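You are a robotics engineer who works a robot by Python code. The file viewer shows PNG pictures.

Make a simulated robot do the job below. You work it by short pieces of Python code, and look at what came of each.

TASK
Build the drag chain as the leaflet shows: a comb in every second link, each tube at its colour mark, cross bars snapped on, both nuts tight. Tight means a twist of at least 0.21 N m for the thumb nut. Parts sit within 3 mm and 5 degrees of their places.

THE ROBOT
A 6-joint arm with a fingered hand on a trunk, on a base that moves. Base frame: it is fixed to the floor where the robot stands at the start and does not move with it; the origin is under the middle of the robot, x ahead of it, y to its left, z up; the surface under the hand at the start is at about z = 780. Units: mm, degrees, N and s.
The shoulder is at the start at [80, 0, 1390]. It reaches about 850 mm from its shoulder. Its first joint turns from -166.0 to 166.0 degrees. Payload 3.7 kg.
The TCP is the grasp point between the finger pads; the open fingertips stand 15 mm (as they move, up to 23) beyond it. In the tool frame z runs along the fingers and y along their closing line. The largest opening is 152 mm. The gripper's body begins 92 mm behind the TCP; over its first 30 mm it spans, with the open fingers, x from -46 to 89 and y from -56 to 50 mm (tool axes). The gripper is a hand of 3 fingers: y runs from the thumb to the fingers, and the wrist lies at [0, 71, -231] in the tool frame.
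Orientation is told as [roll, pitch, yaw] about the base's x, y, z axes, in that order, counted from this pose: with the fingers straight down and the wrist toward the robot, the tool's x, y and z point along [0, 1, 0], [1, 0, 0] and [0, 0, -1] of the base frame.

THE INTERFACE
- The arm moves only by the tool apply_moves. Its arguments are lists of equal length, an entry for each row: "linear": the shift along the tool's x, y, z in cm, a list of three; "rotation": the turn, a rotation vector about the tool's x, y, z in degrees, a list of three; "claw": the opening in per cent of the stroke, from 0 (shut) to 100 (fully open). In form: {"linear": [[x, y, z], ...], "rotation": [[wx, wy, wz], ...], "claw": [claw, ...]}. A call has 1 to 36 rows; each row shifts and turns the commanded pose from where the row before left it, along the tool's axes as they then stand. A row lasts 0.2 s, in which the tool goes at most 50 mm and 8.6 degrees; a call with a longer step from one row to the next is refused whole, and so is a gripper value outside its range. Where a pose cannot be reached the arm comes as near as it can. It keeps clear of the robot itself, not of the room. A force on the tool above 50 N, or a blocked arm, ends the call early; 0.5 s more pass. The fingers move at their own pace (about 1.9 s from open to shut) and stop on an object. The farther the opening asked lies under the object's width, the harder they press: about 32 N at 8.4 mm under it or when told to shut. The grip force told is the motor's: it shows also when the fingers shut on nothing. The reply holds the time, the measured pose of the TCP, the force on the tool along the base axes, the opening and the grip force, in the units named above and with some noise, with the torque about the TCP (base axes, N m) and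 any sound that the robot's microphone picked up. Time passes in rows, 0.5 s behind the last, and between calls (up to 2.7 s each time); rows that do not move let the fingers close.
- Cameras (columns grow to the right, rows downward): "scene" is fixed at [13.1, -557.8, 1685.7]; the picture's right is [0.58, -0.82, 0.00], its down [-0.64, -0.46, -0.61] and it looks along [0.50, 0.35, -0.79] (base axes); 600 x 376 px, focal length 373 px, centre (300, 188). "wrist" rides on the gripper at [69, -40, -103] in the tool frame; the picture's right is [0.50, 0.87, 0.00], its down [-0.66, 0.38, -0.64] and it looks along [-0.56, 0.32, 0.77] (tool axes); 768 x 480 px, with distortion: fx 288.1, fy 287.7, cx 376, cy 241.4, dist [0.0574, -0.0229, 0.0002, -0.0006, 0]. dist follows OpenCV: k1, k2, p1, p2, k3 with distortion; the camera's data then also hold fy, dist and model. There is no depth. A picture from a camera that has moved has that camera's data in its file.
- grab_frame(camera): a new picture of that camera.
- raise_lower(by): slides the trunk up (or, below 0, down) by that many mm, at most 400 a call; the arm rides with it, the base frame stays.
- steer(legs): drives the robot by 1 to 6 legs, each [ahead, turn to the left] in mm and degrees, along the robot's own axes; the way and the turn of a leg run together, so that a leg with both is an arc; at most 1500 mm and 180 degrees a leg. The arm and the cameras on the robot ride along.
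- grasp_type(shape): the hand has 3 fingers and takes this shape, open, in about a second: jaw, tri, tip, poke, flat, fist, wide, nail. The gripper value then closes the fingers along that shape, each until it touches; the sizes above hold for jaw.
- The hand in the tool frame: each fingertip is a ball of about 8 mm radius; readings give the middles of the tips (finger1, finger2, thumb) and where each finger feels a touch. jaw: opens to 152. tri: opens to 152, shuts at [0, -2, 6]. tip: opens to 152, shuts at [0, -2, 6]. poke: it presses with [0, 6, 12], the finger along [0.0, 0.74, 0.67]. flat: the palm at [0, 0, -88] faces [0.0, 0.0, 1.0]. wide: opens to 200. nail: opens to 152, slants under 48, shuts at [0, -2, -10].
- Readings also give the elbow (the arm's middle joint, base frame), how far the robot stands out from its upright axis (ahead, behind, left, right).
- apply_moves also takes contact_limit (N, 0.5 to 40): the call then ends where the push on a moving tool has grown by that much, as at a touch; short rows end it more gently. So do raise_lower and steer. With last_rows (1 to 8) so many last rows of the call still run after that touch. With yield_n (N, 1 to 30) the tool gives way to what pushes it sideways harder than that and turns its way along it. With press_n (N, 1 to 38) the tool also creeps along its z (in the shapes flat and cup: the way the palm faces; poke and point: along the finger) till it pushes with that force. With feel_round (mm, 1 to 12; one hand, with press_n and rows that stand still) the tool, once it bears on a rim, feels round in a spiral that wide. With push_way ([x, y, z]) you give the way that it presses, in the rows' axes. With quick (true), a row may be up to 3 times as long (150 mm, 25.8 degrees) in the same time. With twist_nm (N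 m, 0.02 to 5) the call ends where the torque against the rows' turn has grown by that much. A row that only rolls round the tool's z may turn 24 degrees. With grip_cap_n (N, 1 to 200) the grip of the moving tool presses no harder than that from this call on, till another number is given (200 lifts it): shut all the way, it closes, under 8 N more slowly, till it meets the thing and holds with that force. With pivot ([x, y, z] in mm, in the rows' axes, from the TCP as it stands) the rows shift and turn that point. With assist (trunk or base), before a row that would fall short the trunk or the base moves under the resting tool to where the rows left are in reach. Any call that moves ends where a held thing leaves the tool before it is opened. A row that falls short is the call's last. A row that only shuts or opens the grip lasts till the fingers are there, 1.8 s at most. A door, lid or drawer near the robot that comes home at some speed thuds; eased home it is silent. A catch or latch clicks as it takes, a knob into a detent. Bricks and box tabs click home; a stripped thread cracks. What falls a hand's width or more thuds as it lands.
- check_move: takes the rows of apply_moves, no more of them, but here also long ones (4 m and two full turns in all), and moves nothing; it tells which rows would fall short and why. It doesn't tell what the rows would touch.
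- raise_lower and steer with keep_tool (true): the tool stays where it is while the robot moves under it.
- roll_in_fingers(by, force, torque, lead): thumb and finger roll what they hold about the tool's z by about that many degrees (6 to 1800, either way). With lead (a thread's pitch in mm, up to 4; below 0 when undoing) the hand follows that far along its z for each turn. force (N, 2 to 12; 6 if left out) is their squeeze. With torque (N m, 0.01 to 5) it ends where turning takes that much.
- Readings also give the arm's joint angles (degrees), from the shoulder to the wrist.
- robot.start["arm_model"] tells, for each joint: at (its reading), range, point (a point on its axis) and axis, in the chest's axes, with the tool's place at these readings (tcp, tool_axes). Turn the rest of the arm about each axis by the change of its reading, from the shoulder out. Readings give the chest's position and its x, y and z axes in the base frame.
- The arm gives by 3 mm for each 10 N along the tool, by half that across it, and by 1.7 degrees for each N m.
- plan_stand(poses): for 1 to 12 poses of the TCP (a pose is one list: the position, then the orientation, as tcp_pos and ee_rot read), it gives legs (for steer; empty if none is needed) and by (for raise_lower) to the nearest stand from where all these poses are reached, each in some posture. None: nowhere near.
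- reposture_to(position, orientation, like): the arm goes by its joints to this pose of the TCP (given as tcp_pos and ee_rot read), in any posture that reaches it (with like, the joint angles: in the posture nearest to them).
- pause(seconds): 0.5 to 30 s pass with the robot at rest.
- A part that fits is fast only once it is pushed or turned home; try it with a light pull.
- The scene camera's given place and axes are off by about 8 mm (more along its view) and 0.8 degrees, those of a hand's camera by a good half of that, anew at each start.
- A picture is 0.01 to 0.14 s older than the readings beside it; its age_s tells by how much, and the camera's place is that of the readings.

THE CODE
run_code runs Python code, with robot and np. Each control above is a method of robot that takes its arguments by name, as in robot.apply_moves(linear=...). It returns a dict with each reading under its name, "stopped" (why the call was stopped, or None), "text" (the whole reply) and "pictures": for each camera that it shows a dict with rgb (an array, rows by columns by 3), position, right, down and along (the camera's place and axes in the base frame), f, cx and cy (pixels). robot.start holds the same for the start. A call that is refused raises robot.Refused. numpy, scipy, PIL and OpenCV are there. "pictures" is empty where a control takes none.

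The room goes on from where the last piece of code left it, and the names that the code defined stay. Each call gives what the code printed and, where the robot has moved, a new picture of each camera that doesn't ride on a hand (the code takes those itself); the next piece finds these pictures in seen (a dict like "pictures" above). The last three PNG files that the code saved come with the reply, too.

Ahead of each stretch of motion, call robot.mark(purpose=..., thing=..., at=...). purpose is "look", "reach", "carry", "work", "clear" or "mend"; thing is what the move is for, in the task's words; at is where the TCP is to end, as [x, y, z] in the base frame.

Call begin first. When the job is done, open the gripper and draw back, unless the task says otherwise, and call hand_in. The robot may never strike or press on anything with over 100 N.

Request:
begin()

```text
The code runs in /workdir/runs/start0.
time_s: 0.0
tcp_pos: [483.8, 355.5, 1046.9]
ee_rot: [-0.1, 0.1, 0.0]
force: [-0.5, 0.3, -0.3]
ft_torque: [-0.03, 0.02, -0.02]
opening: 151.9
grasp_force: 0.0
shape: jaw
fingertips: [[72.6, 41.8, 6.2], [-72.6, 41.5, 6.2], [0.6, -84.7, 5.8]]
joint angles: [-36.9, 78.2, 0.0, 2.3, 24.7, -112.5, 39.9]
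elbow: [350.9, 206.3, 1354.2]
trunk travel left (down, up): [-750.0, 90.0]
robot x, y, heading: [-1.4, -0.0, 0.2]
stands out: [617.0, 268.0, 452.0, 304.0]
chest position: [-0.1, 1.5, 1389.7]
chest axes: [[1.0, 0.0, 0.0], [0.0, 1.0, -0.0001], [0.0, 0.0001, 1.0]]
at 0 s; pictures: scene
```

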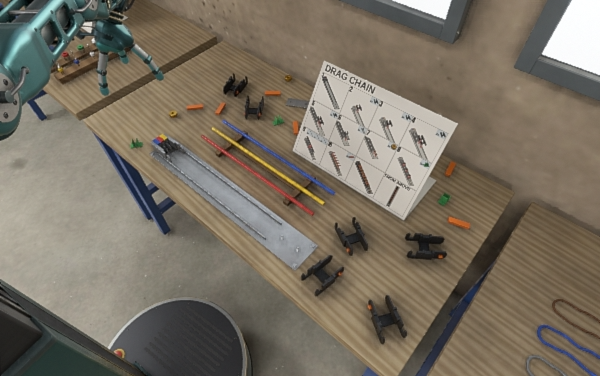

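```python
from PIL import Image
import cv2
print(robot.start.keys())
print({k:v for k,v in robot.start.items() if k not in ('pictures','text')})
s=robot.grab_frame(camera='scene')
w=robot.grab_frame(camera='wrist')
print(s['text']); print(w['text'])
for r in (s,w):
    for n,p in r['pictures'].items():
        print(n,{k:v for k,v in p.items() if k!='rgb'})
S=s['pictures']['scene']; W=w['pictures']['wrist']
Image.fromarray(S['rgb']).resize((1800,1128),Image.LANCZOS).save('s.png')
Image.fromarray(W['rgb']).resize((1536,960),Image.LANCZOS).save('w.png')
```

```text
dict_keys(['stopped', 'text', 'time_s', 'tcp_pos', 'ee_rot', 'force', 'ft_torque', 'opening', 'grasp_force', 'shape', 'fingertips', 'joint angles', 'elbow', 'trunk travel left (down, up)', 'robot x, y, heading', 'stands out', 'chest position', 'chest axes', 'pictures', 'arm_model'])
{'stopped': None, 'time_s': 0.0, 'tcp_pos': [483.8, 355.5, 1046.9], 'ee_rot': [-0.1, 0.1, 0.0], 'force': [-0.5, 0.3, -0.3], 'ft_torque': [-0.03, 0.02, -0.02], 'opening': 151.9, 'grasp_force': 0.0, 'shape': 'jaw', 'fingertips': [[72.6, 41.8, 6.2], [-72.6, 41.5, 6.2], [0.6, -84.7, 5.8]], 'joint angles': [-36.9, 78.2, 0.0, 2.3, 24.7, -112.5, 39.9], 'elbow': [350.9, 206.3, 1354.2], 'trunk travel left (down, up)': [-750.0, 90.0], 'robot x, y, heading': [-1.4, -0.0, 0.2], 'stands out': [617.0, 268.0, 452.0, 304.0], 'chest position': [-0.1, 1.5, 1389.7], 'chest axes': [[1.0, 0.0, 0.0], [0.0, 1.0, -0.0001], [0.0, 0.0001, 1.0]], 'arm_model': {'at': [-36.9, 78.19, 0.0, 2.29, 24.68, -112.5, 39.85], 'range': [[-164.0, 164.0], [-66.0, 124.0], [0.0, 0.0], [2.0, 147.0], [-164.0, 164.0], [-115.0, 55.0], [-172.0, 172.0]], 'point': [[79.9, -0.2, 98.3], [79.9, -0.2, 0.1], [160.1, 60.0, -20.9], [352.8, 204.7, -35.4], [414.3, 250.8, -83.8], [554.6, 356.2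, -113.2], [509.5, 356.1, -166.8]], 'axis': [[0.0, 0.0001, -1.0], [0.6004, -0.7997, -0.0001], [0.0, 0.0, 0.0], [0.6004, -0.7997, -0.0001], [0.7887, 0.5922, -0.1652], [0.4904, -0.768, -0.4119], [-0.6443, -0.0013, -0.7647]], 'slides': [False, False, False, False, False, False, False], 'tcp': [483.4, 355.9, -343.7], 'tool_axes': [[-0.0004, 1.0, -0.0014], [1.0, 0.0004, -0.002], [-0.002, -0.0014, -1.0]]}}
taken
taken
scene {'position': array([  13.1, -557.8, 1685.7]), 'right': array([ 0.577 , -0.8168,  0.    ]), 'down': array([-0.6445, -0.4553, -0.6142]), 'along': array([ 0.5017,  0.3544, -0.7891]), 'f': 372.6, 'cx': 300.0, 'cy': 188.0, 'age_s': 0.096}
wrist {'position': array([ 444.2,  426.6, 1147.7]), 'right': array([ 0.8653,  0.5012, -0.002 ]), 'down': array([ 0.3846, -0.6614,  0.6439]), 'along': array([ 0.3214, -0.558 , -0.7651]), 'f': 288.1, 'cx': 376.0, 'cy': 241.4, 'fy': 287.7, 'dist': array([ 0.0574, -0.0229,  0.0002, -0.0006,  0.    ]), 'model': 'radial', 'age_s': 0.107}
at 0 s; pictures: s.png, w.png
```

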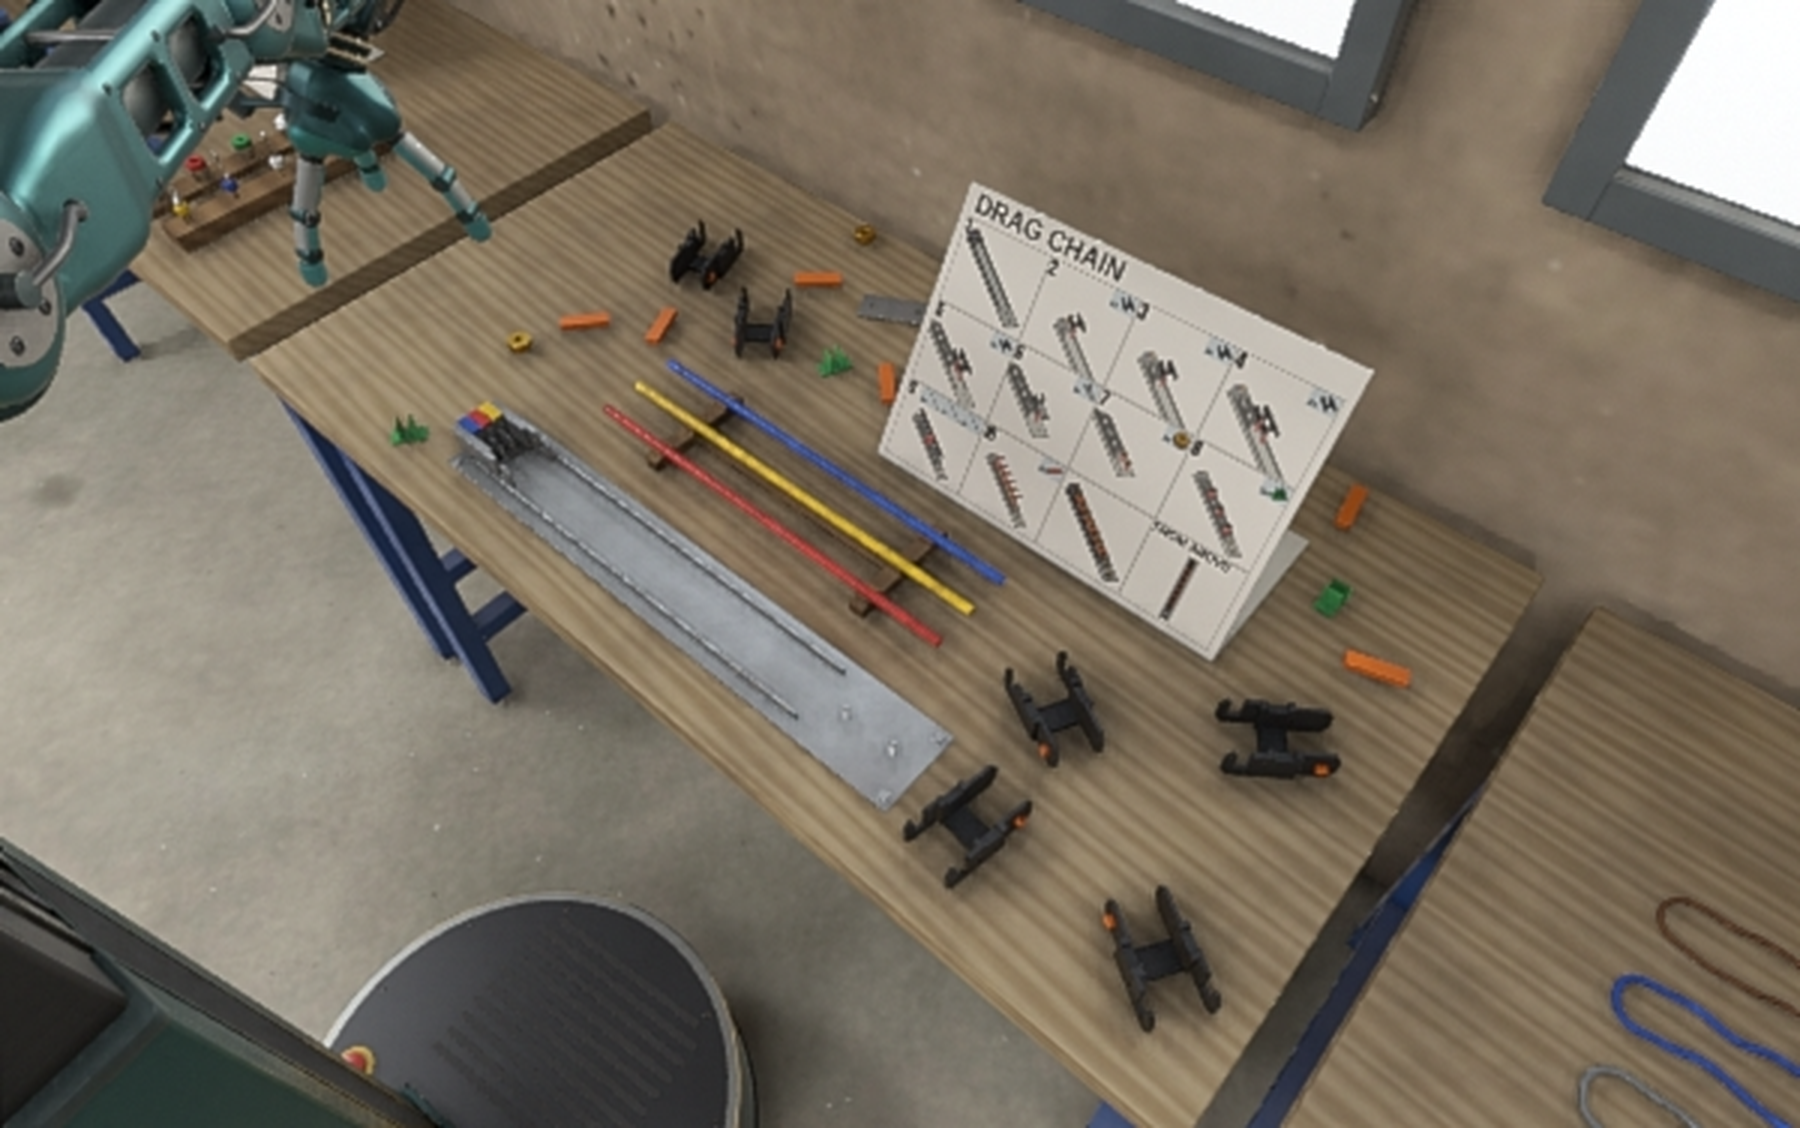

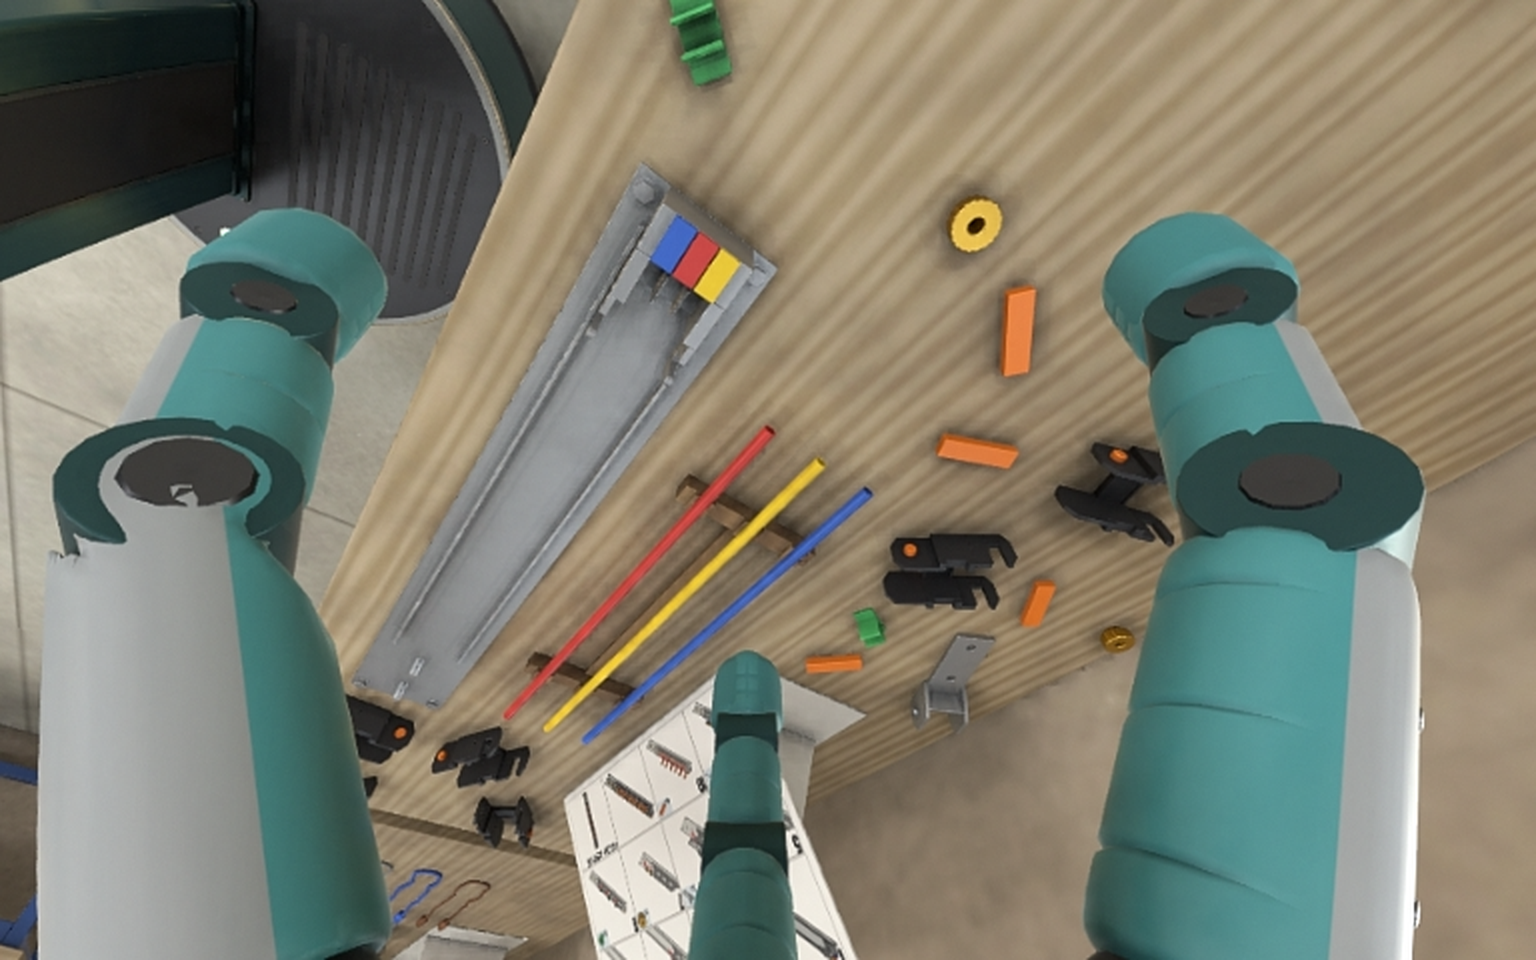

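```python
from scipy.spatial.transform import Rotation as Rot
import pickle
R0=np.array([[0,1,0],[1,0,0],[0,0,-1]],float).T
def rpy2R(rpy): return Rot.from_euler('xyz',rpy,degrees=True).as_matrix()@R0
def R2rpy(R): return Rot.from_matrix(R@R0.T).as_euler('xyz',degrees=True)
def camK(c): return np.array([[c['f'],0,c['cx']],[0,c.get('fy',c['f']),c['cy']],[0,0,1]])
def camR(c): return np.array([c['right'],c['down'],c['along']],float)
def proj(c,P):
    P=np.asarray(P,float); sh=P.shape[:-1]
    q=(P.reshape(-1,3)-c['position'])@camR(c).T
    z=np.maximum(q[:,2],1e-3)
    x=q[:,0]/z;y=q[:,1]/z
    d=c.get('dist',np.zeros(5))
    r2=x*x+y*y
    bad=(r2>3.2)|(q[:,2]<=0)
    k=1+d[0]*r2+d[1]*r2**2+d[4]*r2**3
    xd=x*k+2*d[2]*x*y+d[3]*(r2+2*x*x); yd=y*k+d[2]*(r2+2*y*y)+2*d[3]*x*y
    uv=np.stack([c['f']*xd+c['cx'],c.get('fy',c['f'])*yd+c['cy']],1)
    uv[bad]=-1000
    return uv.reshape(sh+(2,))
def ray(c,uv):
    uv=np.asarray(uv,float).reshape(-1,1,2)
    n=cv2.undistortPointsIter(uv,camK(c),np.asarray(c.get('dist',np.zeros(5)),float),None,None,(3,50,1e-9)).reshape(-1,2)
    d=np.c_[n,np.ones(len(n))]@camR(c)
    return d/np.linalg.norm(d,axis=1)[:,None]
def hit(c,uv,z=780):
    d=ray(c,uv); t=(z-c['position'][2])/d[:,2]
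    return (c['position']+d*t[:,None]).squeeze()
def tri(obs):
    A=np.zeros((3,3));b=np.zeros(3);L=[]
    for c,uv in obs:
        d=ray(c,uv)[0];M=np.eye(3)-np.outer(d,d);A+=M;b+=M@c['position'];L.append((M,c['position']))
    p=np.linalg.solve(A,b)
    return p,[round(float(np.linalg.norm(M@(p-o))),2) for M,o in L]
def ortho(c,xr,yr,z=780,s=2,grid=50,name=None):
    # picture: up = +x, left = +y
    xs=np.arange(xr[1],xr[0],-1/s); ys=np.arange(yr[1],yr[0],-1/s)
    X,Y=np.meshgrid(xs,ys,indexing='ij')
    uv=proj(c,np.stack([X,Y,np.full_like(X,z)],-1)).astype(np.float32)
    im=cv2.remap(c['rgb'],uv[...,0],uv[...,1],cv2.INTER_CUBIC)
    im=np.ascontiguousarray(im)
    if grid:
        ov=im.copy()
        for x in range(int(np.ceil(xr[0]/grid))*grid,int(xr[1])+1,grid):
            r=int(round((xr[1]-x)*s));cv2.line(ov,(0,r),(im.shape[1],r),(0,255,255),1)
        for y in range(int(np.ceil(yr[0]/grid))*grid,int(yr[1])+1,grid):
            q=int(round((yr[1]-y)*s));cv2.line(ov,(q,0),(q,im.shape[0]),(0,255,255),1)
        im=cv2.addWeighted(ov,0.3,im,0.7,0)
        for x in range(int(np.ceil(xr[0]/grid))*grid,int(xr[1])+1,grid):
            r=int(round((xr[1]-x)*s));cv2.putText(im,str(x),(2,r-2),0,0.45,(255,255,0),1)
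        for y in range(int(np.ceil(yr[0]/grid))*grid,int(yr[1])+1,grid):
            q=int(round((yr[1]-y)*s));cv2.putText(im,str(y),(q+2,12),0,0.45,(255,255,0),1)
    if name: Image.fromarray(im).save(name)
    return im
def crop(c,box,k=4,name='c.png',gamma=1.0,ticks=True):
    x0,y0,x1,y1=box
    a=c['rgb'] if isinstance(c,dict) else c
    a=(255*(a[y0:y1,x0:x1]/255.)**gamma).astype(np.uint8)
    im=cv2.resize(a,None,fx=k,fy=k,interpolation=cv2.INTER_CUBIC)
    if ticks:
        st=10 if k>=5 else 20 if k>=3 else 50
        for x in range(int(np.ceil(x0/st))*st,x1,st):
            q=int((x-x0+.5)*k);cv2.line(im,(q,0),(q,8),(0,255,255),1);cv2.putText(im,str(x),(q+2,18),0,0.38,(255,255,0),1)
        for y in range(int(np.ceil(y0/st))*st,y1,st):
            q=int((y-y0+.5)*k);cv2.line(im,(0,q),(8,q),(0,255,255),1);cv2.putText(im,str(y),(9,q+4),0,0.38,(255,255,0),1)
    if name: Image.fromarray(im).save(name)
    return im
def grab(cam='wrist',n=1):
    L=[robot.grab_frame(camera=cam)['pictures'][cam] for i in range(n)]
    c=dict(L[-1])
    c['rgb']=np.mean([l['rgb'] for l in L],0).round().astype(np.uint8)
    for k in ('position','right','down','along'): c[k]=np.mean([l[k] for l in L],0)
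    return c
S0=grab('scene',8); W0=grab('wrist',4)
ortho(S0,(300,950),(-620,480),s=1.6,name='o1.png')
ortho(W0,(300,950),(-620,480),s=1.6,name='o2.png')
crop(S0,(285,50,465,230),7,'c.png')
```

```text
at 0 s; pictures: o1.png, o2.png, c.png
```

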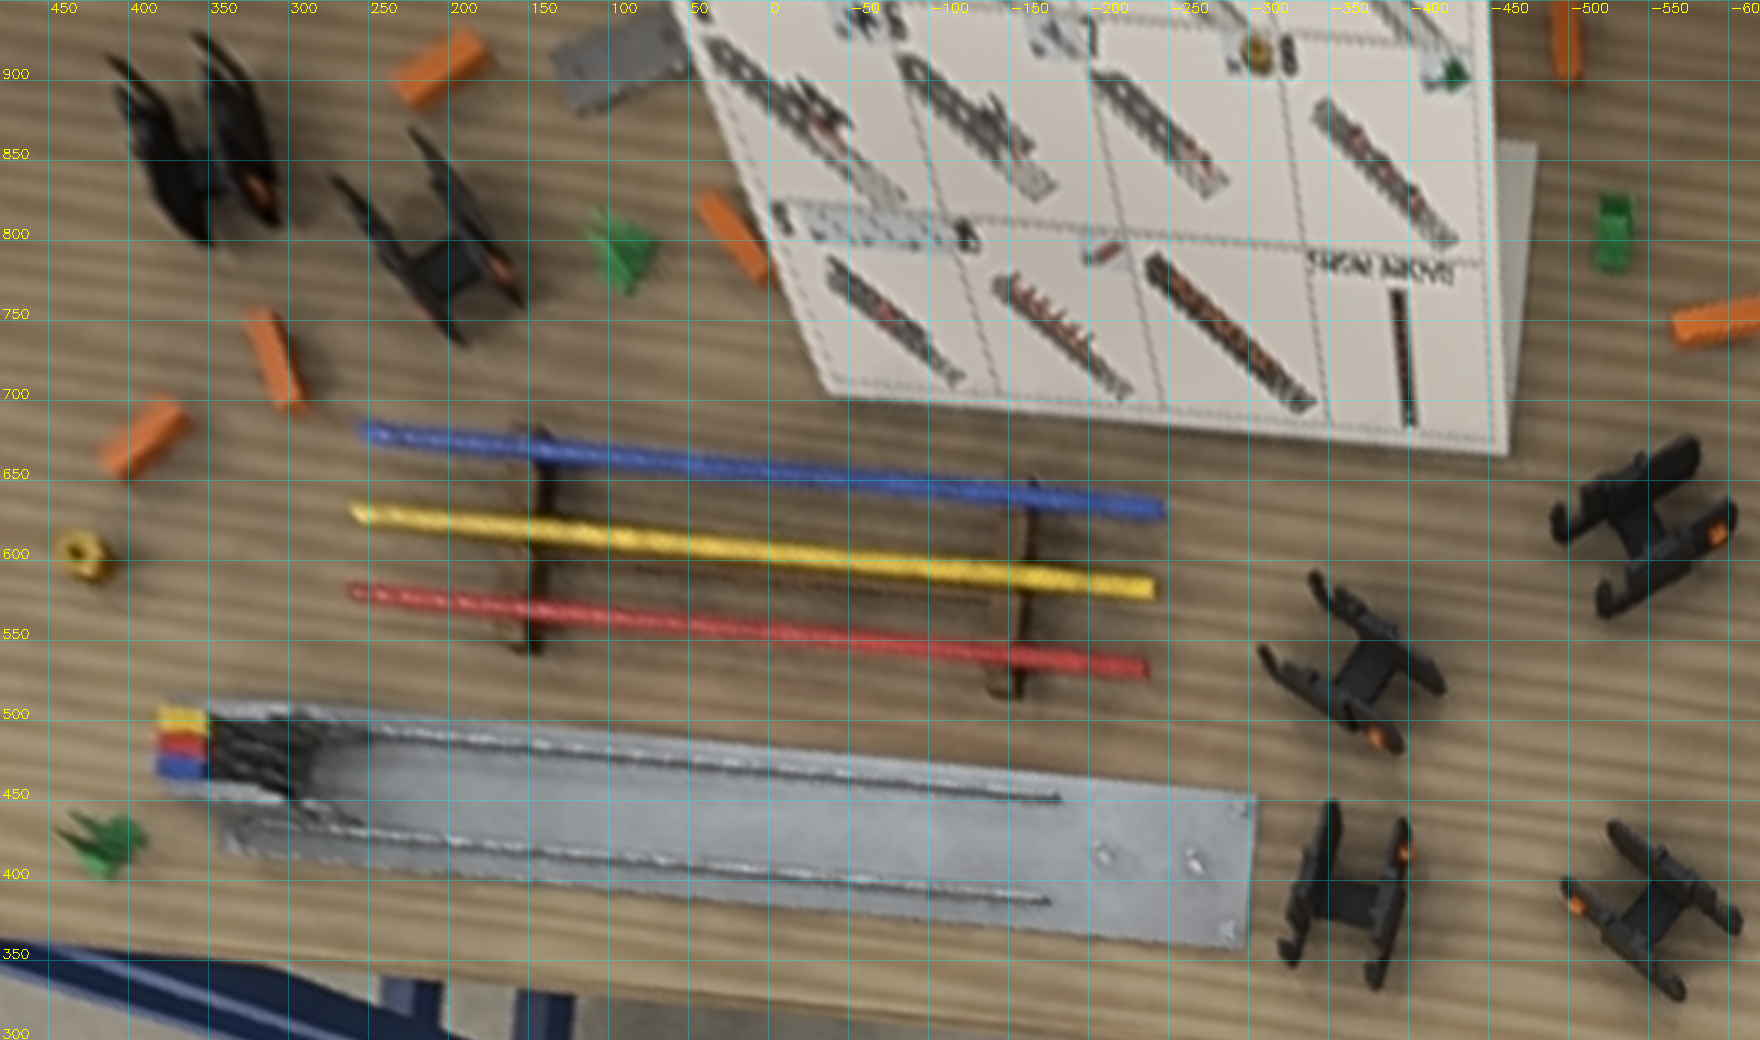

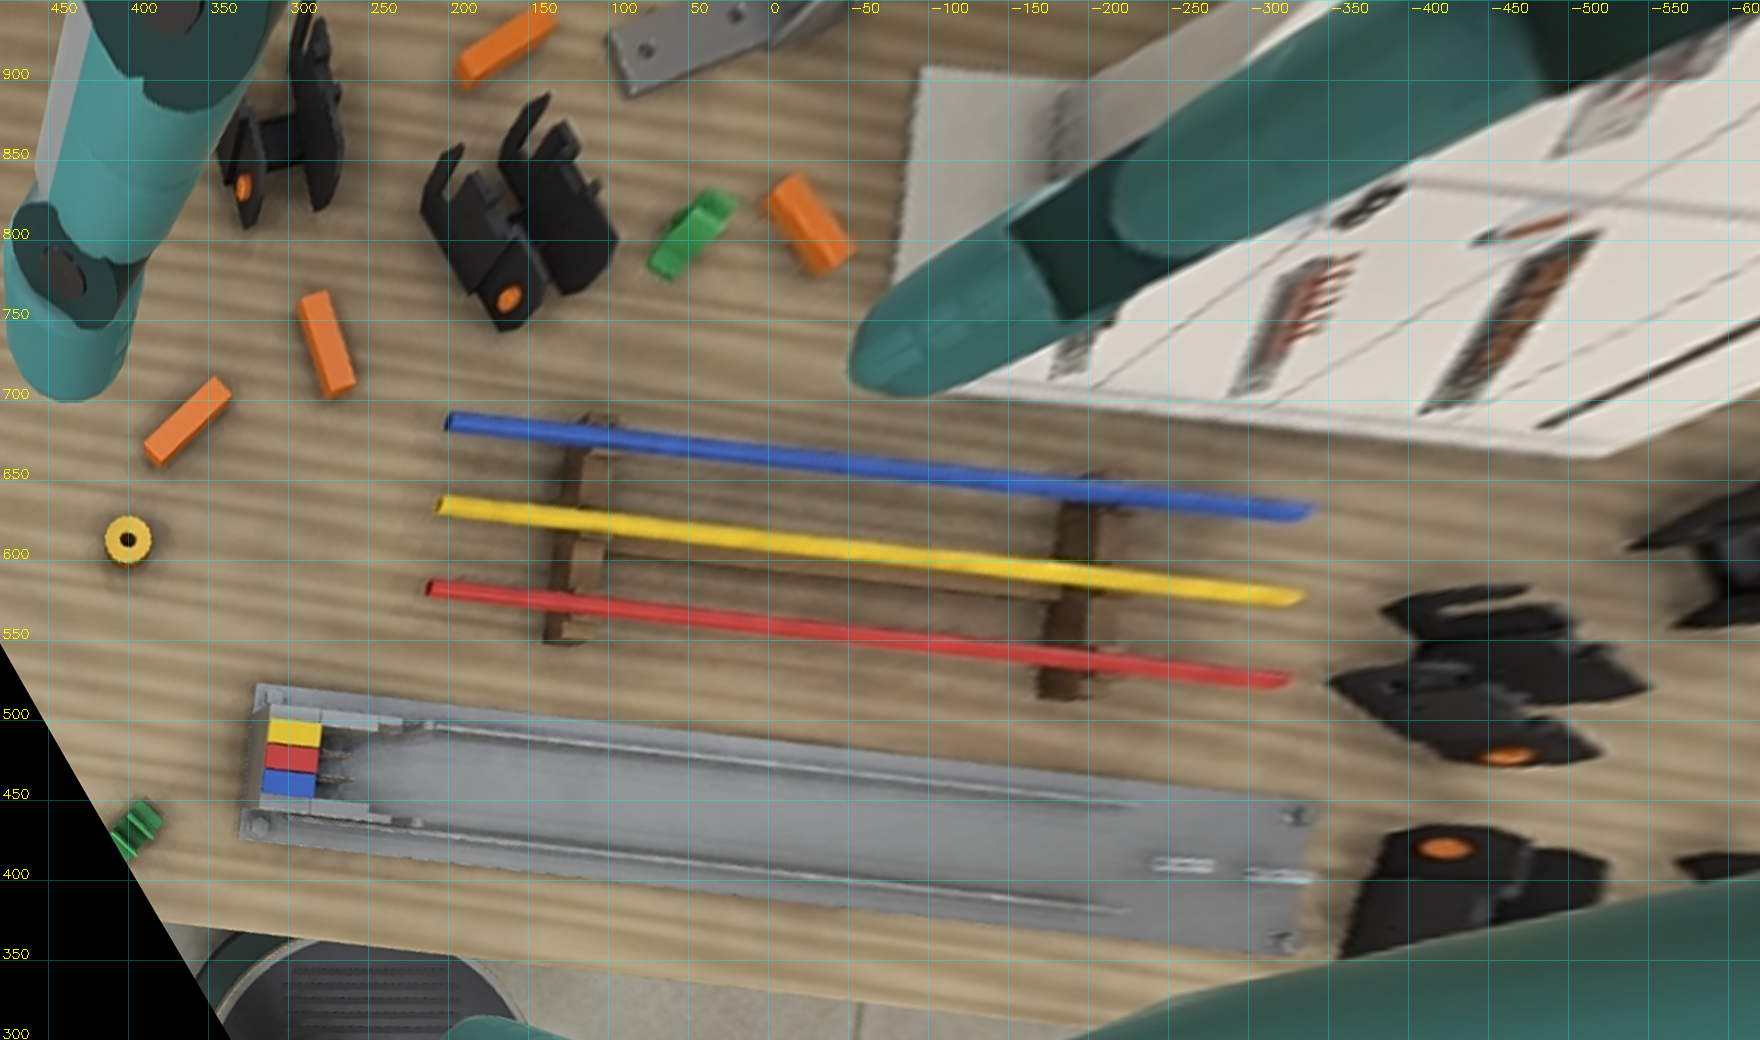

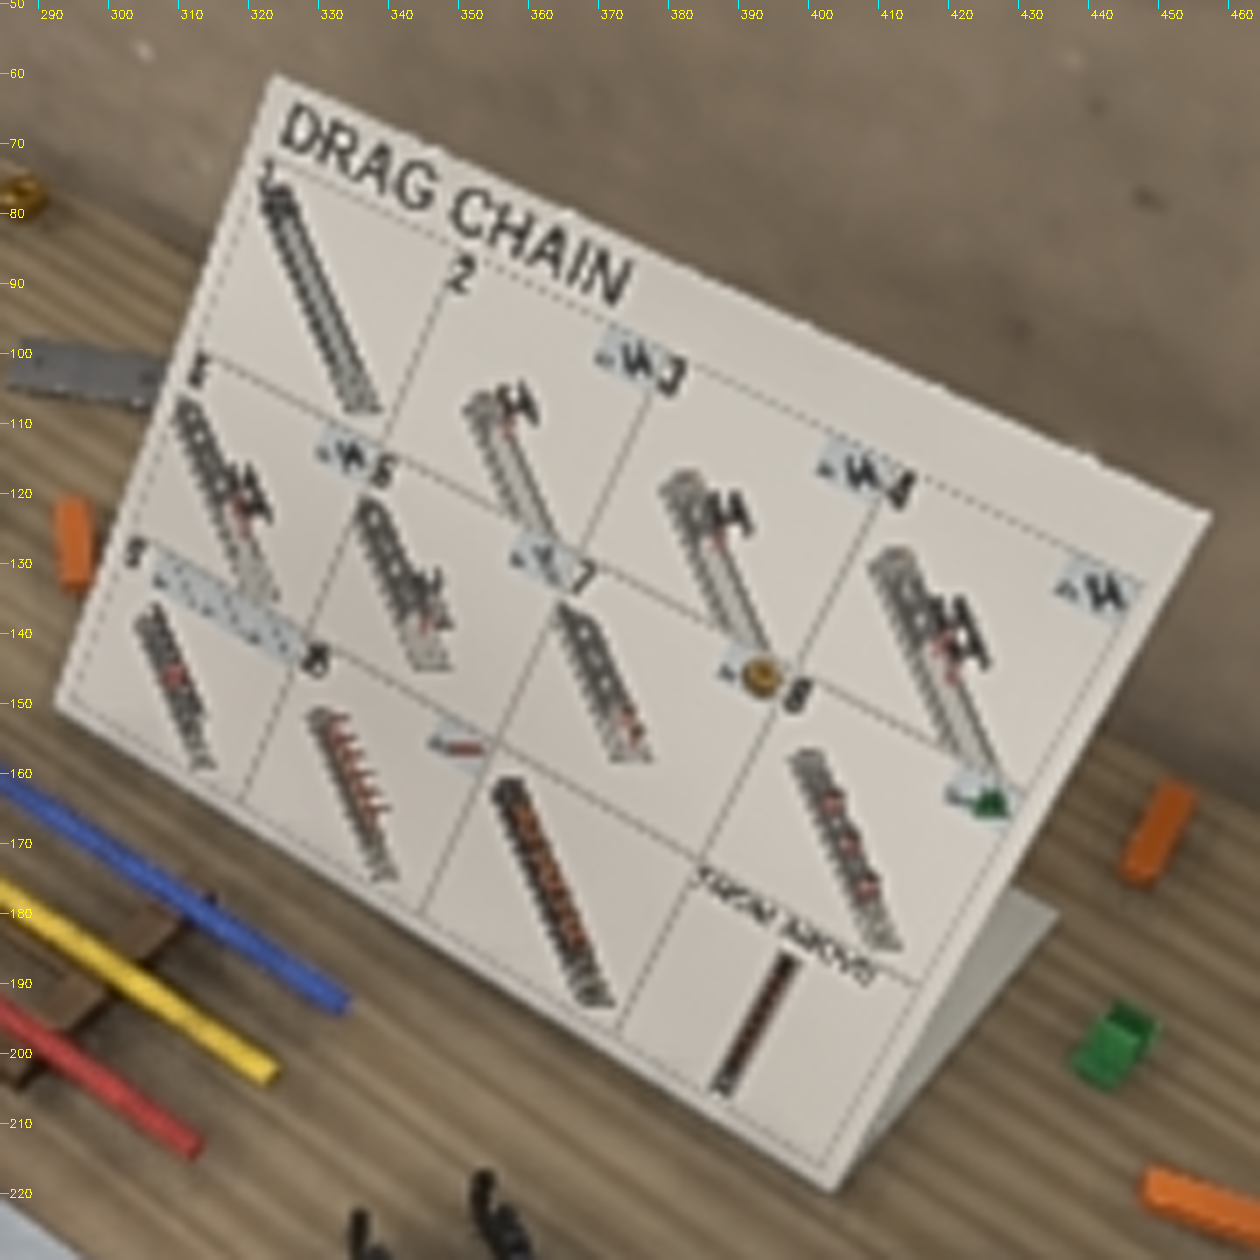

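```python
from scipy.optimize import least_squares
AM=robot.start['arm_model']
JI=[0,1,3,4,5,6]
AX=np.array(AM['axis'],float); PT=np.array(AM['point'],float); AT=np.array(AM['at']); RG=np.array(AM['range'])
for i in JI: AX[i]/=np.linalg.norm(AX[i])
TA=np.array(AM['tool_axes']).T; U,_,Vt=np.linalg.svd(TA); TA=U@Vt
def rodr(a,t):
    K=np.array([[0,-a[2],a[1]],[a[2],0,-a[0]],[-a[1],a[0],0]]);return np.eye(3)+np.sin(t)*K+(1-np.cos(t))*K@K
def fk(q,full=False):
    R=np.eye(3);t=np.zeros(3);pts=[];axs=[]
    for i in JI:
        pts.append(R@PT[i]+t);axs.append(R@AX[i])
        Ri=rodr(AX[i],np.radians(q[i]-AT[i])); t=t+R@(PT[i]-Ri@PT[i]); R=R@Ri
    p=R@np.array(AM['tcp'])+t
    if full: return p,R@TA,np.array(pts),np.array(axs)
    return p,R@TA
def ik(p,R,q0,it=60):
    q=np.array(q0,float)
    for k in range(it):
        pp,RR,pts,axs=fk(q,True)
        e=np.r_[p-pp,200*Rot.from_matrix(R@RR.T).as_rotvec()]
        if np.linalg.norm(e)<0.05: break
        J=np.vstack([np.cross(axs,pp-pts).T,200*axs.T])
        dq=np.linalg.solve(J.T@J+25*np.eye(6),J.T@e)
        m=np.abs(dq).max()
        if m>0.35: dq*=0.35/m
        q[JI]+=np.degrees(dq)
        q=np.clip(q,RG[:,0],RG[:,1])
    return q,np.linalg.norm(e)
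def margin(q): return min(min(q[i]-RG[i,0],RG[i,1]-q[i]) for i in JI)
q0=np.array(robot.start['joint angles'])
print(fk(q0,True))
# leaflet
cs=np.array([[323.6,60],[457.5,123],[403.5,220],[292,151]])
def lf(p):
    x,y,yaw,lean,wd,h=p
    u=np.array([np.sin(yaw),-np.cos(yaw),0]); n=np.array([np.cos(yaw),np.sin(yaw),0]); v=n*np.sin(lean)+np.array([0,0,np.cos(lean)])
    o=np.array([x,y,785]); return np.array([o+v*h,o+v*h+u*wd,o+u*wd,o])
r=least_squares(lambda p:(proj(S0,lf(p))-cs).ravel(),[700,-40,0,0.4,420,300]); print(r.x,np.degrees(r.x[2:4]),r.fun.round(1)); LF=lf(r.x); print(LF.round())
for P in ([900,100,790,0,0,0],[900,100,790,0,0,90],[900,100,790,0,0,180],[450,0,800,0,0,0],[380,-550,800,0,0,0]):
    print(P,robot.plan_stand(poses=[P]))
Image.fromarray(S0['rgb']).resize((1800,1128),Image.LANCZOS).save('s.png')
```

```text
(array([ 483.44338176,  355.95382582, -343.55754279]), array([[ 3.23729233e-04,  9.99998090e-01, -1.92737125e-03],
       [ 9.99998857e-01, -3.26574954e-04, -1.47634648e-03],
       [-1.47697309e-03, -1.92689111e-03, -9.99997053e-01]]), array([[ 7.99000000e+01, -2.00000000e-01,  9.83000000e+01],
       [ 7.99000000e+01, -2.00000000e-01,  1.00000000e-01],
       [ 3.52804954e+02,  2.04703712e+02, -3.53404383e+01],
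       [ 4.14318463e+02,  2.50813851e+02, -8.37136062e+01],
       [ 5.54626665e+02,  3.56220005e+02, -1.13052335e+02],
       [ 5.09530543e+02,  3.56148595e+02, -1.66655643e+02]]), array([[ 0.00000000e+00,  9.99999995e-05, -9.99999995e-01],
       [ 6.00399922e-01, -7.99699896e-01, -9.99999870e-05],
       [ 6.00399922e-01, -7.99699896e-01, -9.99999870e-05],
       [ 7.88730483e-01,  5.92222842e-01, -1.64852452e-01],
       [ 4.90391034e-01, -7.67836993e-01, -4.12241417e-01],
       [-6.44280024e-01, -8.92106711e-04, -7.64789157e-01]]))
[ 6.97485572e+02 -4.18667040e+01 -8.38148646e-02  5.09690863e-01
  4.22682215e+02  3.05599541e+02] [-4.802238  29.2031353] [-0.  0.  0.  0. -0. -0.  0.  0.]
[[ 846.  -54. 1052.]
 [ 811. -476. 1052.]
 [ 662. -463.  785.]
 [ 697.  -42.  785.]]
[900, 100, 790, 0, 0, 0] {'stopped': None, 'text': 'legs: None\nby: None', 'legs': None, 'by': None, 'pictures': {}}
[900, 100, 790, 0, 0, 90] {'stopped': None, 'text': 'legs: [[0.0, 21.8], [403.9, 0.0], [0.0, -21.8]]\nby: -200.0', 'legs': [[0.0, 21.8], [403.9, 0.0], [0.0, -21.8]], 'by': -200.0, 'pictures': {}}
[900, 100, 790, 0, 0, 180] {'stopped': None, 'text': 'legs: [[300.0, 0.0]]\nby: -200.0', 'legs': [[300.0, 0.0]], 'by': -200.0, 'pictures': {}}
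[450, 0, 800, 0, 0, 0] {'stopped': None, 'text': 'legs: [[0.0, 36.9], [375.0, 0.0], [0.0, -36.9]]\nby: 0.0', 'legs': [[0.0, 36.9], [375.0, 0.0], [0.0, -36.9]], 'by': 0.0, 'pictures': {}}
[380, -550, 800, 0, 0, 0] {'stopped': None, 'text': 'legs: [[0.0, -26.6], [335.4, 0.0], [0.0, 26.6]]\nby: -100.0', 'legs': [[0.0, -26.6], [335.4, 0.0], [0.0, 26.6]], 'by': -100.0, 'pictures': {}}
at 0 s; pictures: scene, s.png
```

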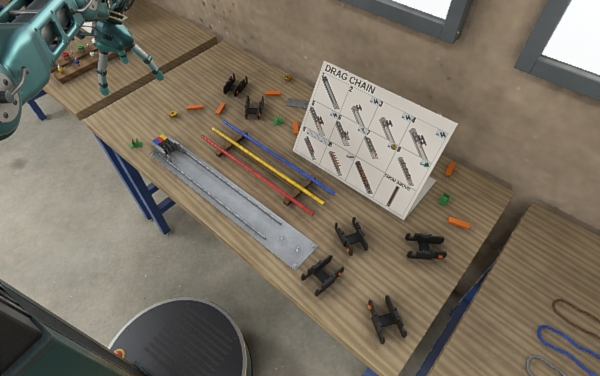

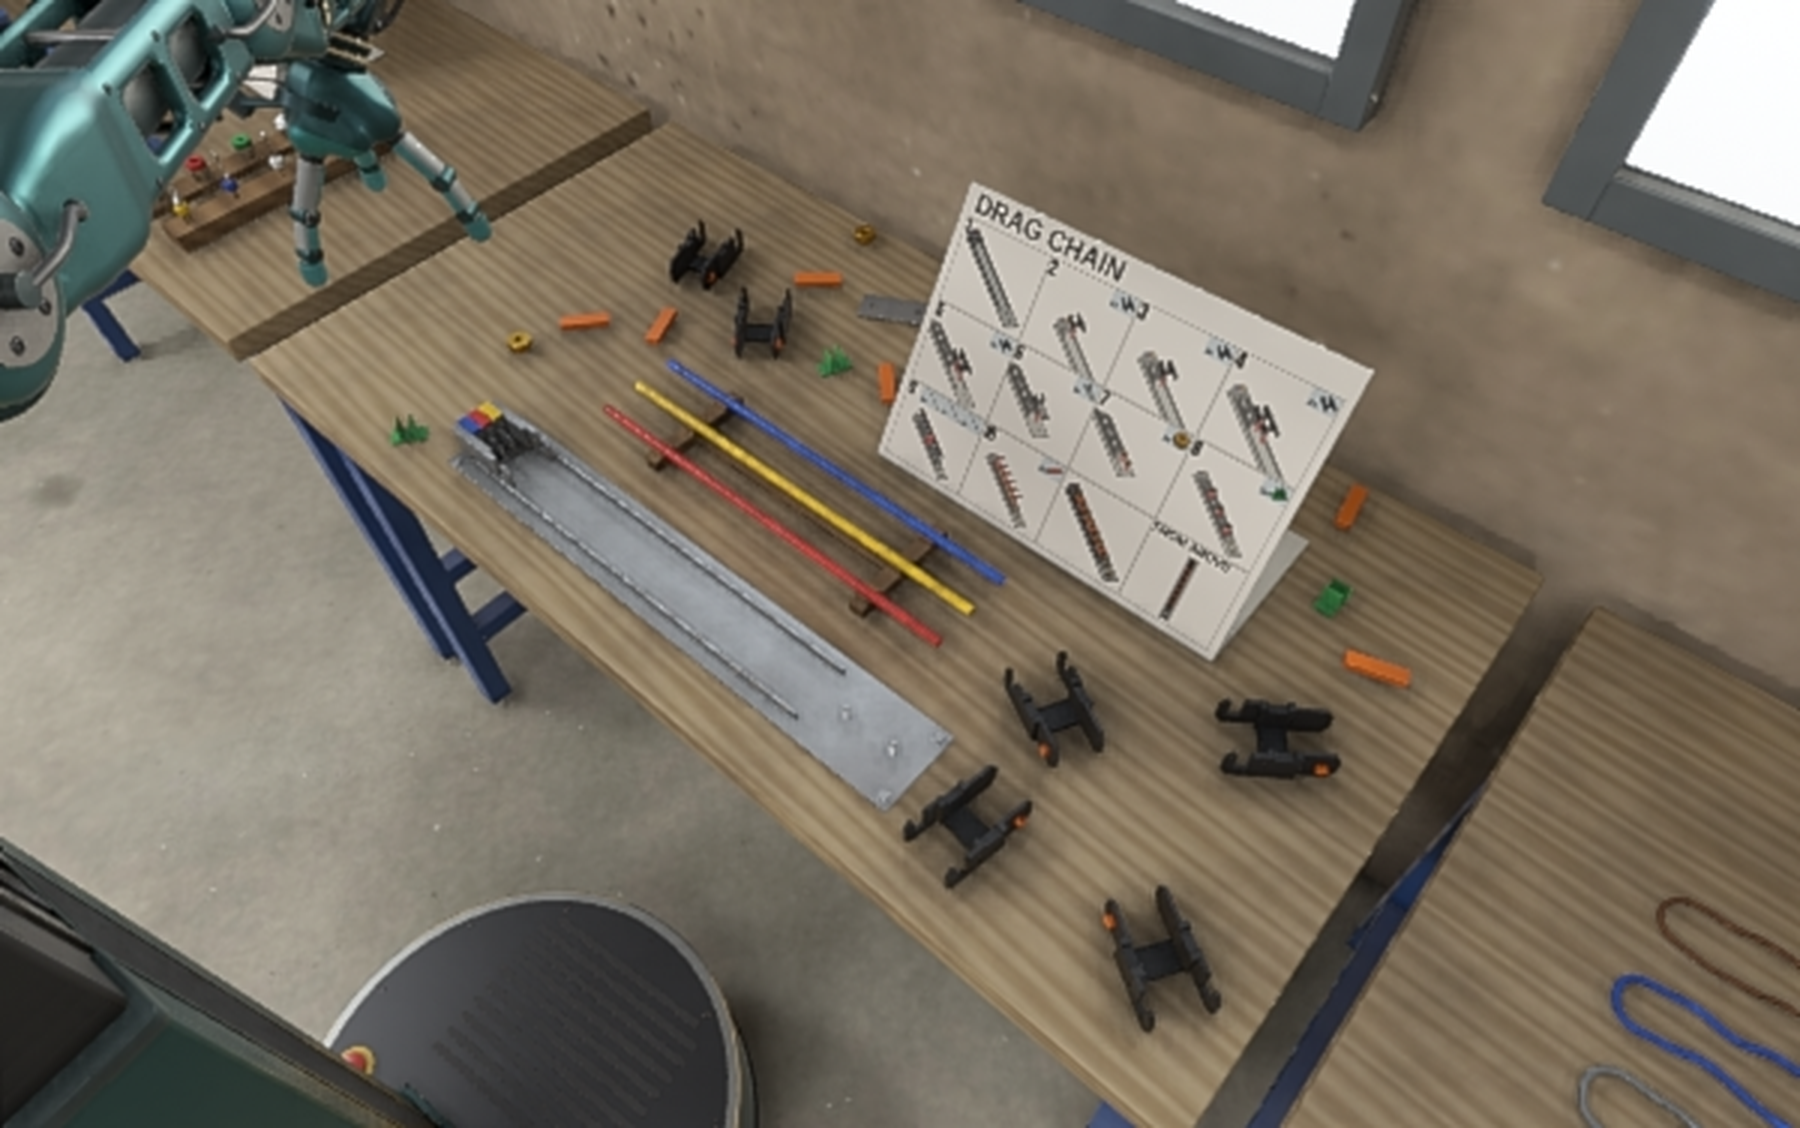

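```python
import time
def ikall(p,R):
    out=[]
    az=-np.degrees(np.arctan2(p[1],p[0]-80))
    for j4 in (-120,-40,40,120):
      for j5 in (-70,30):
        for j6 in (-120,0,120):
            q,e=ik(p,R,[az,50,0,70,j4,j5,j6],40)
            if e<0.5 and not any(np.abs(q-o).max()<3 for o in out): out.append(q)
    return out
t=time.time()
for h in (300,400,500):
  for r in (250,400,550):
    print('h',h,'r',r)
    for yaw in (0,45,90,135,180,225,270,315):
        s=ikall(np.array([80+r,0,-h]),rpy2R([0,0,yaw]))
        print('  ',yaw,[q[JI].round().astype(int).tolist() for q in s])
print(time.time()-t)
```

```text
h 300 r 250
   0 []
   45 []
   90 []
   135 []
   180 []
   225 []
   270 []
   315 []
h 300 r 400
   0 []
   45 []
   90 []
   135 []
   180 []
   225 []
   270 []
   315 []
h 300 r 550
   0 []
   45 []
   90 [[-7, 57, 60, -45, -115, -103]]
   135 [[-6, 48, 81, -30, -99, -142]]
   180 []
   225 [[6, 48, 81, 30, -99, 142]]
   270 [[7, 57, 60, 45, -115, 103]]
   315 []
h 400 r 250
   0 []
   45 []
   90 []
   135 [[-14, -5, 143, -36, -111, -143]]
   180 []
   225 [[14, -5, 143, 36, -111, 143]]
   270 []
   315 []
h 400 r 400
   0 []
   45 []
   90 []
   135 [[-8, 17, 114, -32, -102, -142]]
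   180 []
   225 [[8, 17, 114, 32, -102, 142]]
   270 []
   315 []
h 400 r 550
   0 []
   45 []
   90 [[-7, 52, 48, -41, -103, -91]]
   135 [[-6, 40, 72, -30, -85, -134]]
   180 []
   225 [[6, 40, 72, 30, -85, 134]]
   270 [[7, 52, 48, 41, -103, 91]]
   315 []
h 500 r 250
   0 []
   45 []
   90 []
   135 [[-14, -14, 127, -33, -90, -128]]
   180 []
   225 [[14, -14, 127, 33, -90, 128]]
   270 []
   315 []
h 500 r 400
   0 []
   45 []
   90 [[-10, 19, 87, -42, -109, -93]]
   135 [[-8, 10, 100, -31, -85, -131]]
   180 []
   225 [[8, 10, 100, 31, -85, 131]]
   270 [[10, 19, 87, 42, -109, 93]]
   315 []
h 500 r 550
   0 []
   45 []
   90 []
   135 [[-6, 38, 54, -32, -68, -123]]
   180 []
   225 [[6, 38, 54, 32, -68, 124]]
   270 []
   315 []
42.65044569969177
at 0 s; pictures: none, as the robot has not moved
```

```python
WT=TA.T@(PT[5]-np.array(AM['tcp'])); print('wrist in tool',WT)
SH=PT[1].copy()
hdir=np.array([-AX[1][1],AX[1][0],0]);hdir/=np.linalg.norm(hdir)
def pl(v): return np.array([v@hdir,v[2]])
u1=pl(PT[3]-SH);u2=pl(PT[5]-PT[3]);L1=np.linalg.norm(u1);L2=np.linalg.norm(u2)
a1=np.arctan2(u1[1],u1[0]);a2=np.arctan2(u2[1],u2[0]);az0=np.arctan2(hdir[1],hdir[0])
print(L1,L2,np.degrees([a1,a2,az0]))
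def wrap(a): return (a+180)%360-180
def sub1(ax,p,q):
    p=p-ax*(ax@p);q=q-ax*(ax@q);return np.arctan2(ax@np.cross(p,q),p@q)
def aik(p,R,lim=0):
    w=p+R@WT-SH; r=np.hypot(w[0],w[1]); D=np.linalg.norm(w)
    c=(D*D-L1*L1-L2*L2)/(2*L1*L2)
    if abs(c)>1: return []
    out=[]
    for sg in (1,-1):
        b=sg*np.arccos(c)
        q3=AT[3]+np.degrees(b-(a2-a1))
        if not RG[3,0]+lim<=q3<=RG[3,1]-lim: continue
        al=np.arctan2(w[2],r)-np.arctan2(L2*np.sin(b),L1+L2*np.cos(b))
        q1=AT[1]+np.degrees(al-a1); q0_=wrap(AT[0]-np.degrees(np.arctan2(w[1],w[0])-az0))
        Ra=rodr(AX[0],np.radians(q0_-AT[0]))@rodr(AX[1],np.radians(q1-AT[1]))@rodr(AX[3],np.radians(q3-AT[3]))
        M=Ra.T@R@TA.T
        w1,w2,w3=AX[4],AX[5],AX[6]; t=M@w3; d=w1@w2
        A=(d*(w2@w3)-w1@t)/(d*d-1);B=(d*(w1@t)-w2@w3)/(d*d-1);cr=np.cross(w1,w2)
        g2=(1-A*A-B*B-2*A*B*d)/(cr@cr)
        if g2<0: continue
        for s in (1,-1):
            z=A*w1+B*w2+s*np.sqrt(g2)*cr
            t5=sub1(w2,w3,z);t4=sub1(w1,z,t)
            N=(rodr(w1,t4)@rodr(w2,t5)).T@M
            t6=sub1(w3,w2,N@w2)
            q=np.array([q0_,q1,0,q3,wrap(AT[4]+np.degrees(t4)),wrap(AT[5]+np.degrees(t5)),wrap(AT[6]+np.degrees(t6))])
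            if margin(q)>=lim: out.append(q)
    return out
print(aik(np.array([630,0,-400.]),rpy2R([0,0,135])))
def rngs(L,step):
    out=[]
    for v in L:
        if out and abs(v-out[-1][1]-step)<1e-6: out[-1][1]=v
        else: out.append([v,v])
    return out
for h in (300,400,450,500,550,600,650,700):
  print('h',h)
  for r in (150,200,250,300,350,400,450,500,550,600,650):
    ok=[yaw for yaw in range(0,360,5) if aik(np.array([80+r,0,-h]),rpy2R([0,0,yaw]),1)]
    print('   r',r,rngs(ok,5))
```

```text
wrist in tool [-5.11867234e-02  7.07389084e+01 -2.30642113e+02]
343.10154460771975 264.06122388933045 [ -5.93890352 -17.13527051  36.89854553]
[array([  -5.73978379,   40.30004803,    0.        ,   72.26987756,
        -29.96411307,  -85.3295143 , -134.17591492])]
h 300
   r 150 []
   r 200 []
   r 250 []
   r 300 []
   r 350 []
   r 400 []
   r 450 [[135, 165], [195, 225]]
   r 500 [[115, 165], [195, 245]]
   r 550 [[95, 165], [195, 265]]
   r 600 [[95, 170], [190, 265]]
   r 650 [[135, 170], [190, 225]]
h 400
   r 150 []
   r 200 []
   r 250 [[130, 150], [210, 230]]
   r 300 [[125, 165], [195, 235]]
   r 350 [[120, 165], [195, 240]]
   r 400 [[110, 165], [195, 250]]
   r 450 [[100, 170], [190, 260]]
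   r 500 [[90, 170], [190, 270]]
   r 550 [[70, 170], [190, 290]]
   r 600 [[110, 170], [190, 250]]
   r 650 [[165, 170], [190, 195]]
h 450
   r 150 [[120, 120], [240, 240]]
   r 200 [[115, 170], [190, 245]]
   r 250 [[115, 170], [190, 245]]
   r 300 [[110, 170], [190, 250]]
   r 350 [[105, 170], [190, 255]]
   r 400 [[95, 170], [190, 265]]
   r 450 [[85, 170], [190, 275]]
   r 500 [[25, 25], [70, 170], [190, 290], [335, 335]]
   r 550 [[85, 170], [190, 275]]
   r 600 [[125, 170], [190, 235]]
   r 650 []
h 500
   r 150 [[105, 175], [185, 255]]
   r 200 [[100, 170], [190, 260]]
   r 250 [[100, 170], [190, 260]]
   r 300 [[95, 170], [190, 265]]
   r 350 [[90, 170], [190, 270]]
   r 400 [[85, 170], [190, 275]]
   r 450 [[70, 170], [190, 290]]
   r 500 [[55, 170], [190, 305]]
   r 550 [[100, 170], [190, 260]]
   r 600 [[145, 170], [190, 215]]
   r 650 []
h 550
   r 150 [[90, 175], [185, 270]]
   r 200 [[90, 175], [185, 270]]
   r 250 [[85, 170], [190, 275]]
   r 300 [[80, 170], [190, 280]]
   r 350 [[75, 170], [190, 285]]
   r 400 [[65, 170], [190, 295]]
   r 450 [[25, 170], [190, 335]]
   r 500 [[85, 170], [190, 275]]
   r 550 [[125, 170], [190, 235]]
   r 600 []
   r 650 []
h 600
   r 150 [[75, 175], [185, 285]]
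   r 200 [[70, 175], [185, 290]]
   r 250 [[70, 175], [190, 290]]
   r 300 [[65, 170], [190, 295]]
   r 350 [[55, 170], [190, 305]]
   r 400 [[0, 170], [190, 355]]
   r 450 [[70, 170], [190, 290]]
   r 500 [[110, 170], [190, 250]]
   r 550 [[170, 175], [185, 190]]
   r 600 []
   r 650 []
h 650
   r 150 [[50, 175], [185, 310]]
   r 200 [[45, 175], [185, 315]]
   r 250 [[40, 175], [185, 320]]
   r 300 [[25, 175], [185, 335]]
   r 350 [[0, 175], [185, 355]]
   r 400 [[65, 175], [185, 295]]
   r 450 [[105, 175], [185, 255]]
   r 500 [[155, 175], [185, 205]]
   r 550 []
   r 600 []
   r 650 []
h 700
   r 150 [[0, 175], [185, 355]]
   r 200 [[0, 175], [185, 355]]
   r 250 [[0, 175], [185, 355]]
   r 300 [[0, 175], [185, 355]]
   r 350 [[70, 175], [185, 290]]
   r 400 [[110, 175], [185, 250]]
   r 450 [[160, 175], [185, 200]]
   r 500 []
   r 550 []
   r 600 []
   r 650 []
at 0 s; pictures: none, as the robot has not moved
```

```python
# base disc rim in the scene picture
rim=np.array([[330,1030],[380,965],[450,917],[550,893],[650,917],[710,975],[745,1050],[755,1110]])/3
for z in (200,250,280,320):
    P=hit(S0,rim,z); A=np.c_[2*P[:,:2],np.ones(len(P))]; s=np.linalg.lstsq(A,(P[:,:2]**2).sum(1),rcond=None)[0]
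    print(z,s[:2].round(),np.sqrt(s[2]+s[0]**2+s[1]**2).round())
print('col front wrist',hit(W0,np.array([[250,5],[240,195]])/2,280).round())
print('col scene',hit(S0,np.array([[440,1110],[400,1085]])/3,280).round())
print('leg feet',hit(S0,np.array([[500,700],[448,655],[130,357]])/3,0).round())
print('table corners',hit(S0,np.array([[245,360],[670,122],[1540,578],[1200,1115]])/3,785).round())
print('nut2 scene',hit(S0,np.array([[863,233]])/3,795).round(),hit(W0,np.array([[1117,637]])/2,795).round())
print(tri([(S0,np.array([863,233])/3-.33),(W0,np.array([1117,637])/2-.25)]))
print(tri([(S0,np.array([519,340])/3-.33),(W0,np.array([976,224])/2-.25)]))
print(tri([(S0,np.array([480,417])/3-.33),(W0,np.array([697,259])/2-.25)]))
print(tri([(S0,np.array([884,797])/3-.33),(W0,np.array([362,682])/2-.25)]))
crop(W0,(280,70,440,230),7,'c.png',0.8)
crop(W0,(420,200,600,380),7,'c2.png',0.55)
crop(S0,(295,205,455,350),8,'c3.png',0.55)
```

```text
200 [-11.  -4.] 285.0
250 [-11. -22.] 275.0
280 [-10. -34.] 269.0
320 [ -9. -49.] 262.0
col front wrist [[ -40.  122.  280.]
 [ -46. -113.  280.]]
col scene [[-52.  46. 280.]
 [-61. 106. 280.]]
leg feet [[ 436.  596.    0.]
 [ 447.  743.    0.]
 [ 571. 1942.    0.]]
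table corners [[ 387.  661.  785.]
 [1065.  601.  785.]
 [ 945. -692.  785.]
 [ 293. -631.  785.]]
nut2 scene [1001.  199.  795.] [1011.  178.  795.]
(array([985.54918006, 189.19856756, 809.90116977]), [0.12, 0.12])
(array([594.69014882, 403.75980161, 804.9553162 ]), [5.88, 5.88])
(array([467.39580447, 317.87203426, 827.04517949]), [5.58, 5.58])
(array([ 364.56845199, -292.84091589,  793.01741393]), [1.61, 1.61])
at 0 s; pictures: c.png, c2.png, c3.png
```

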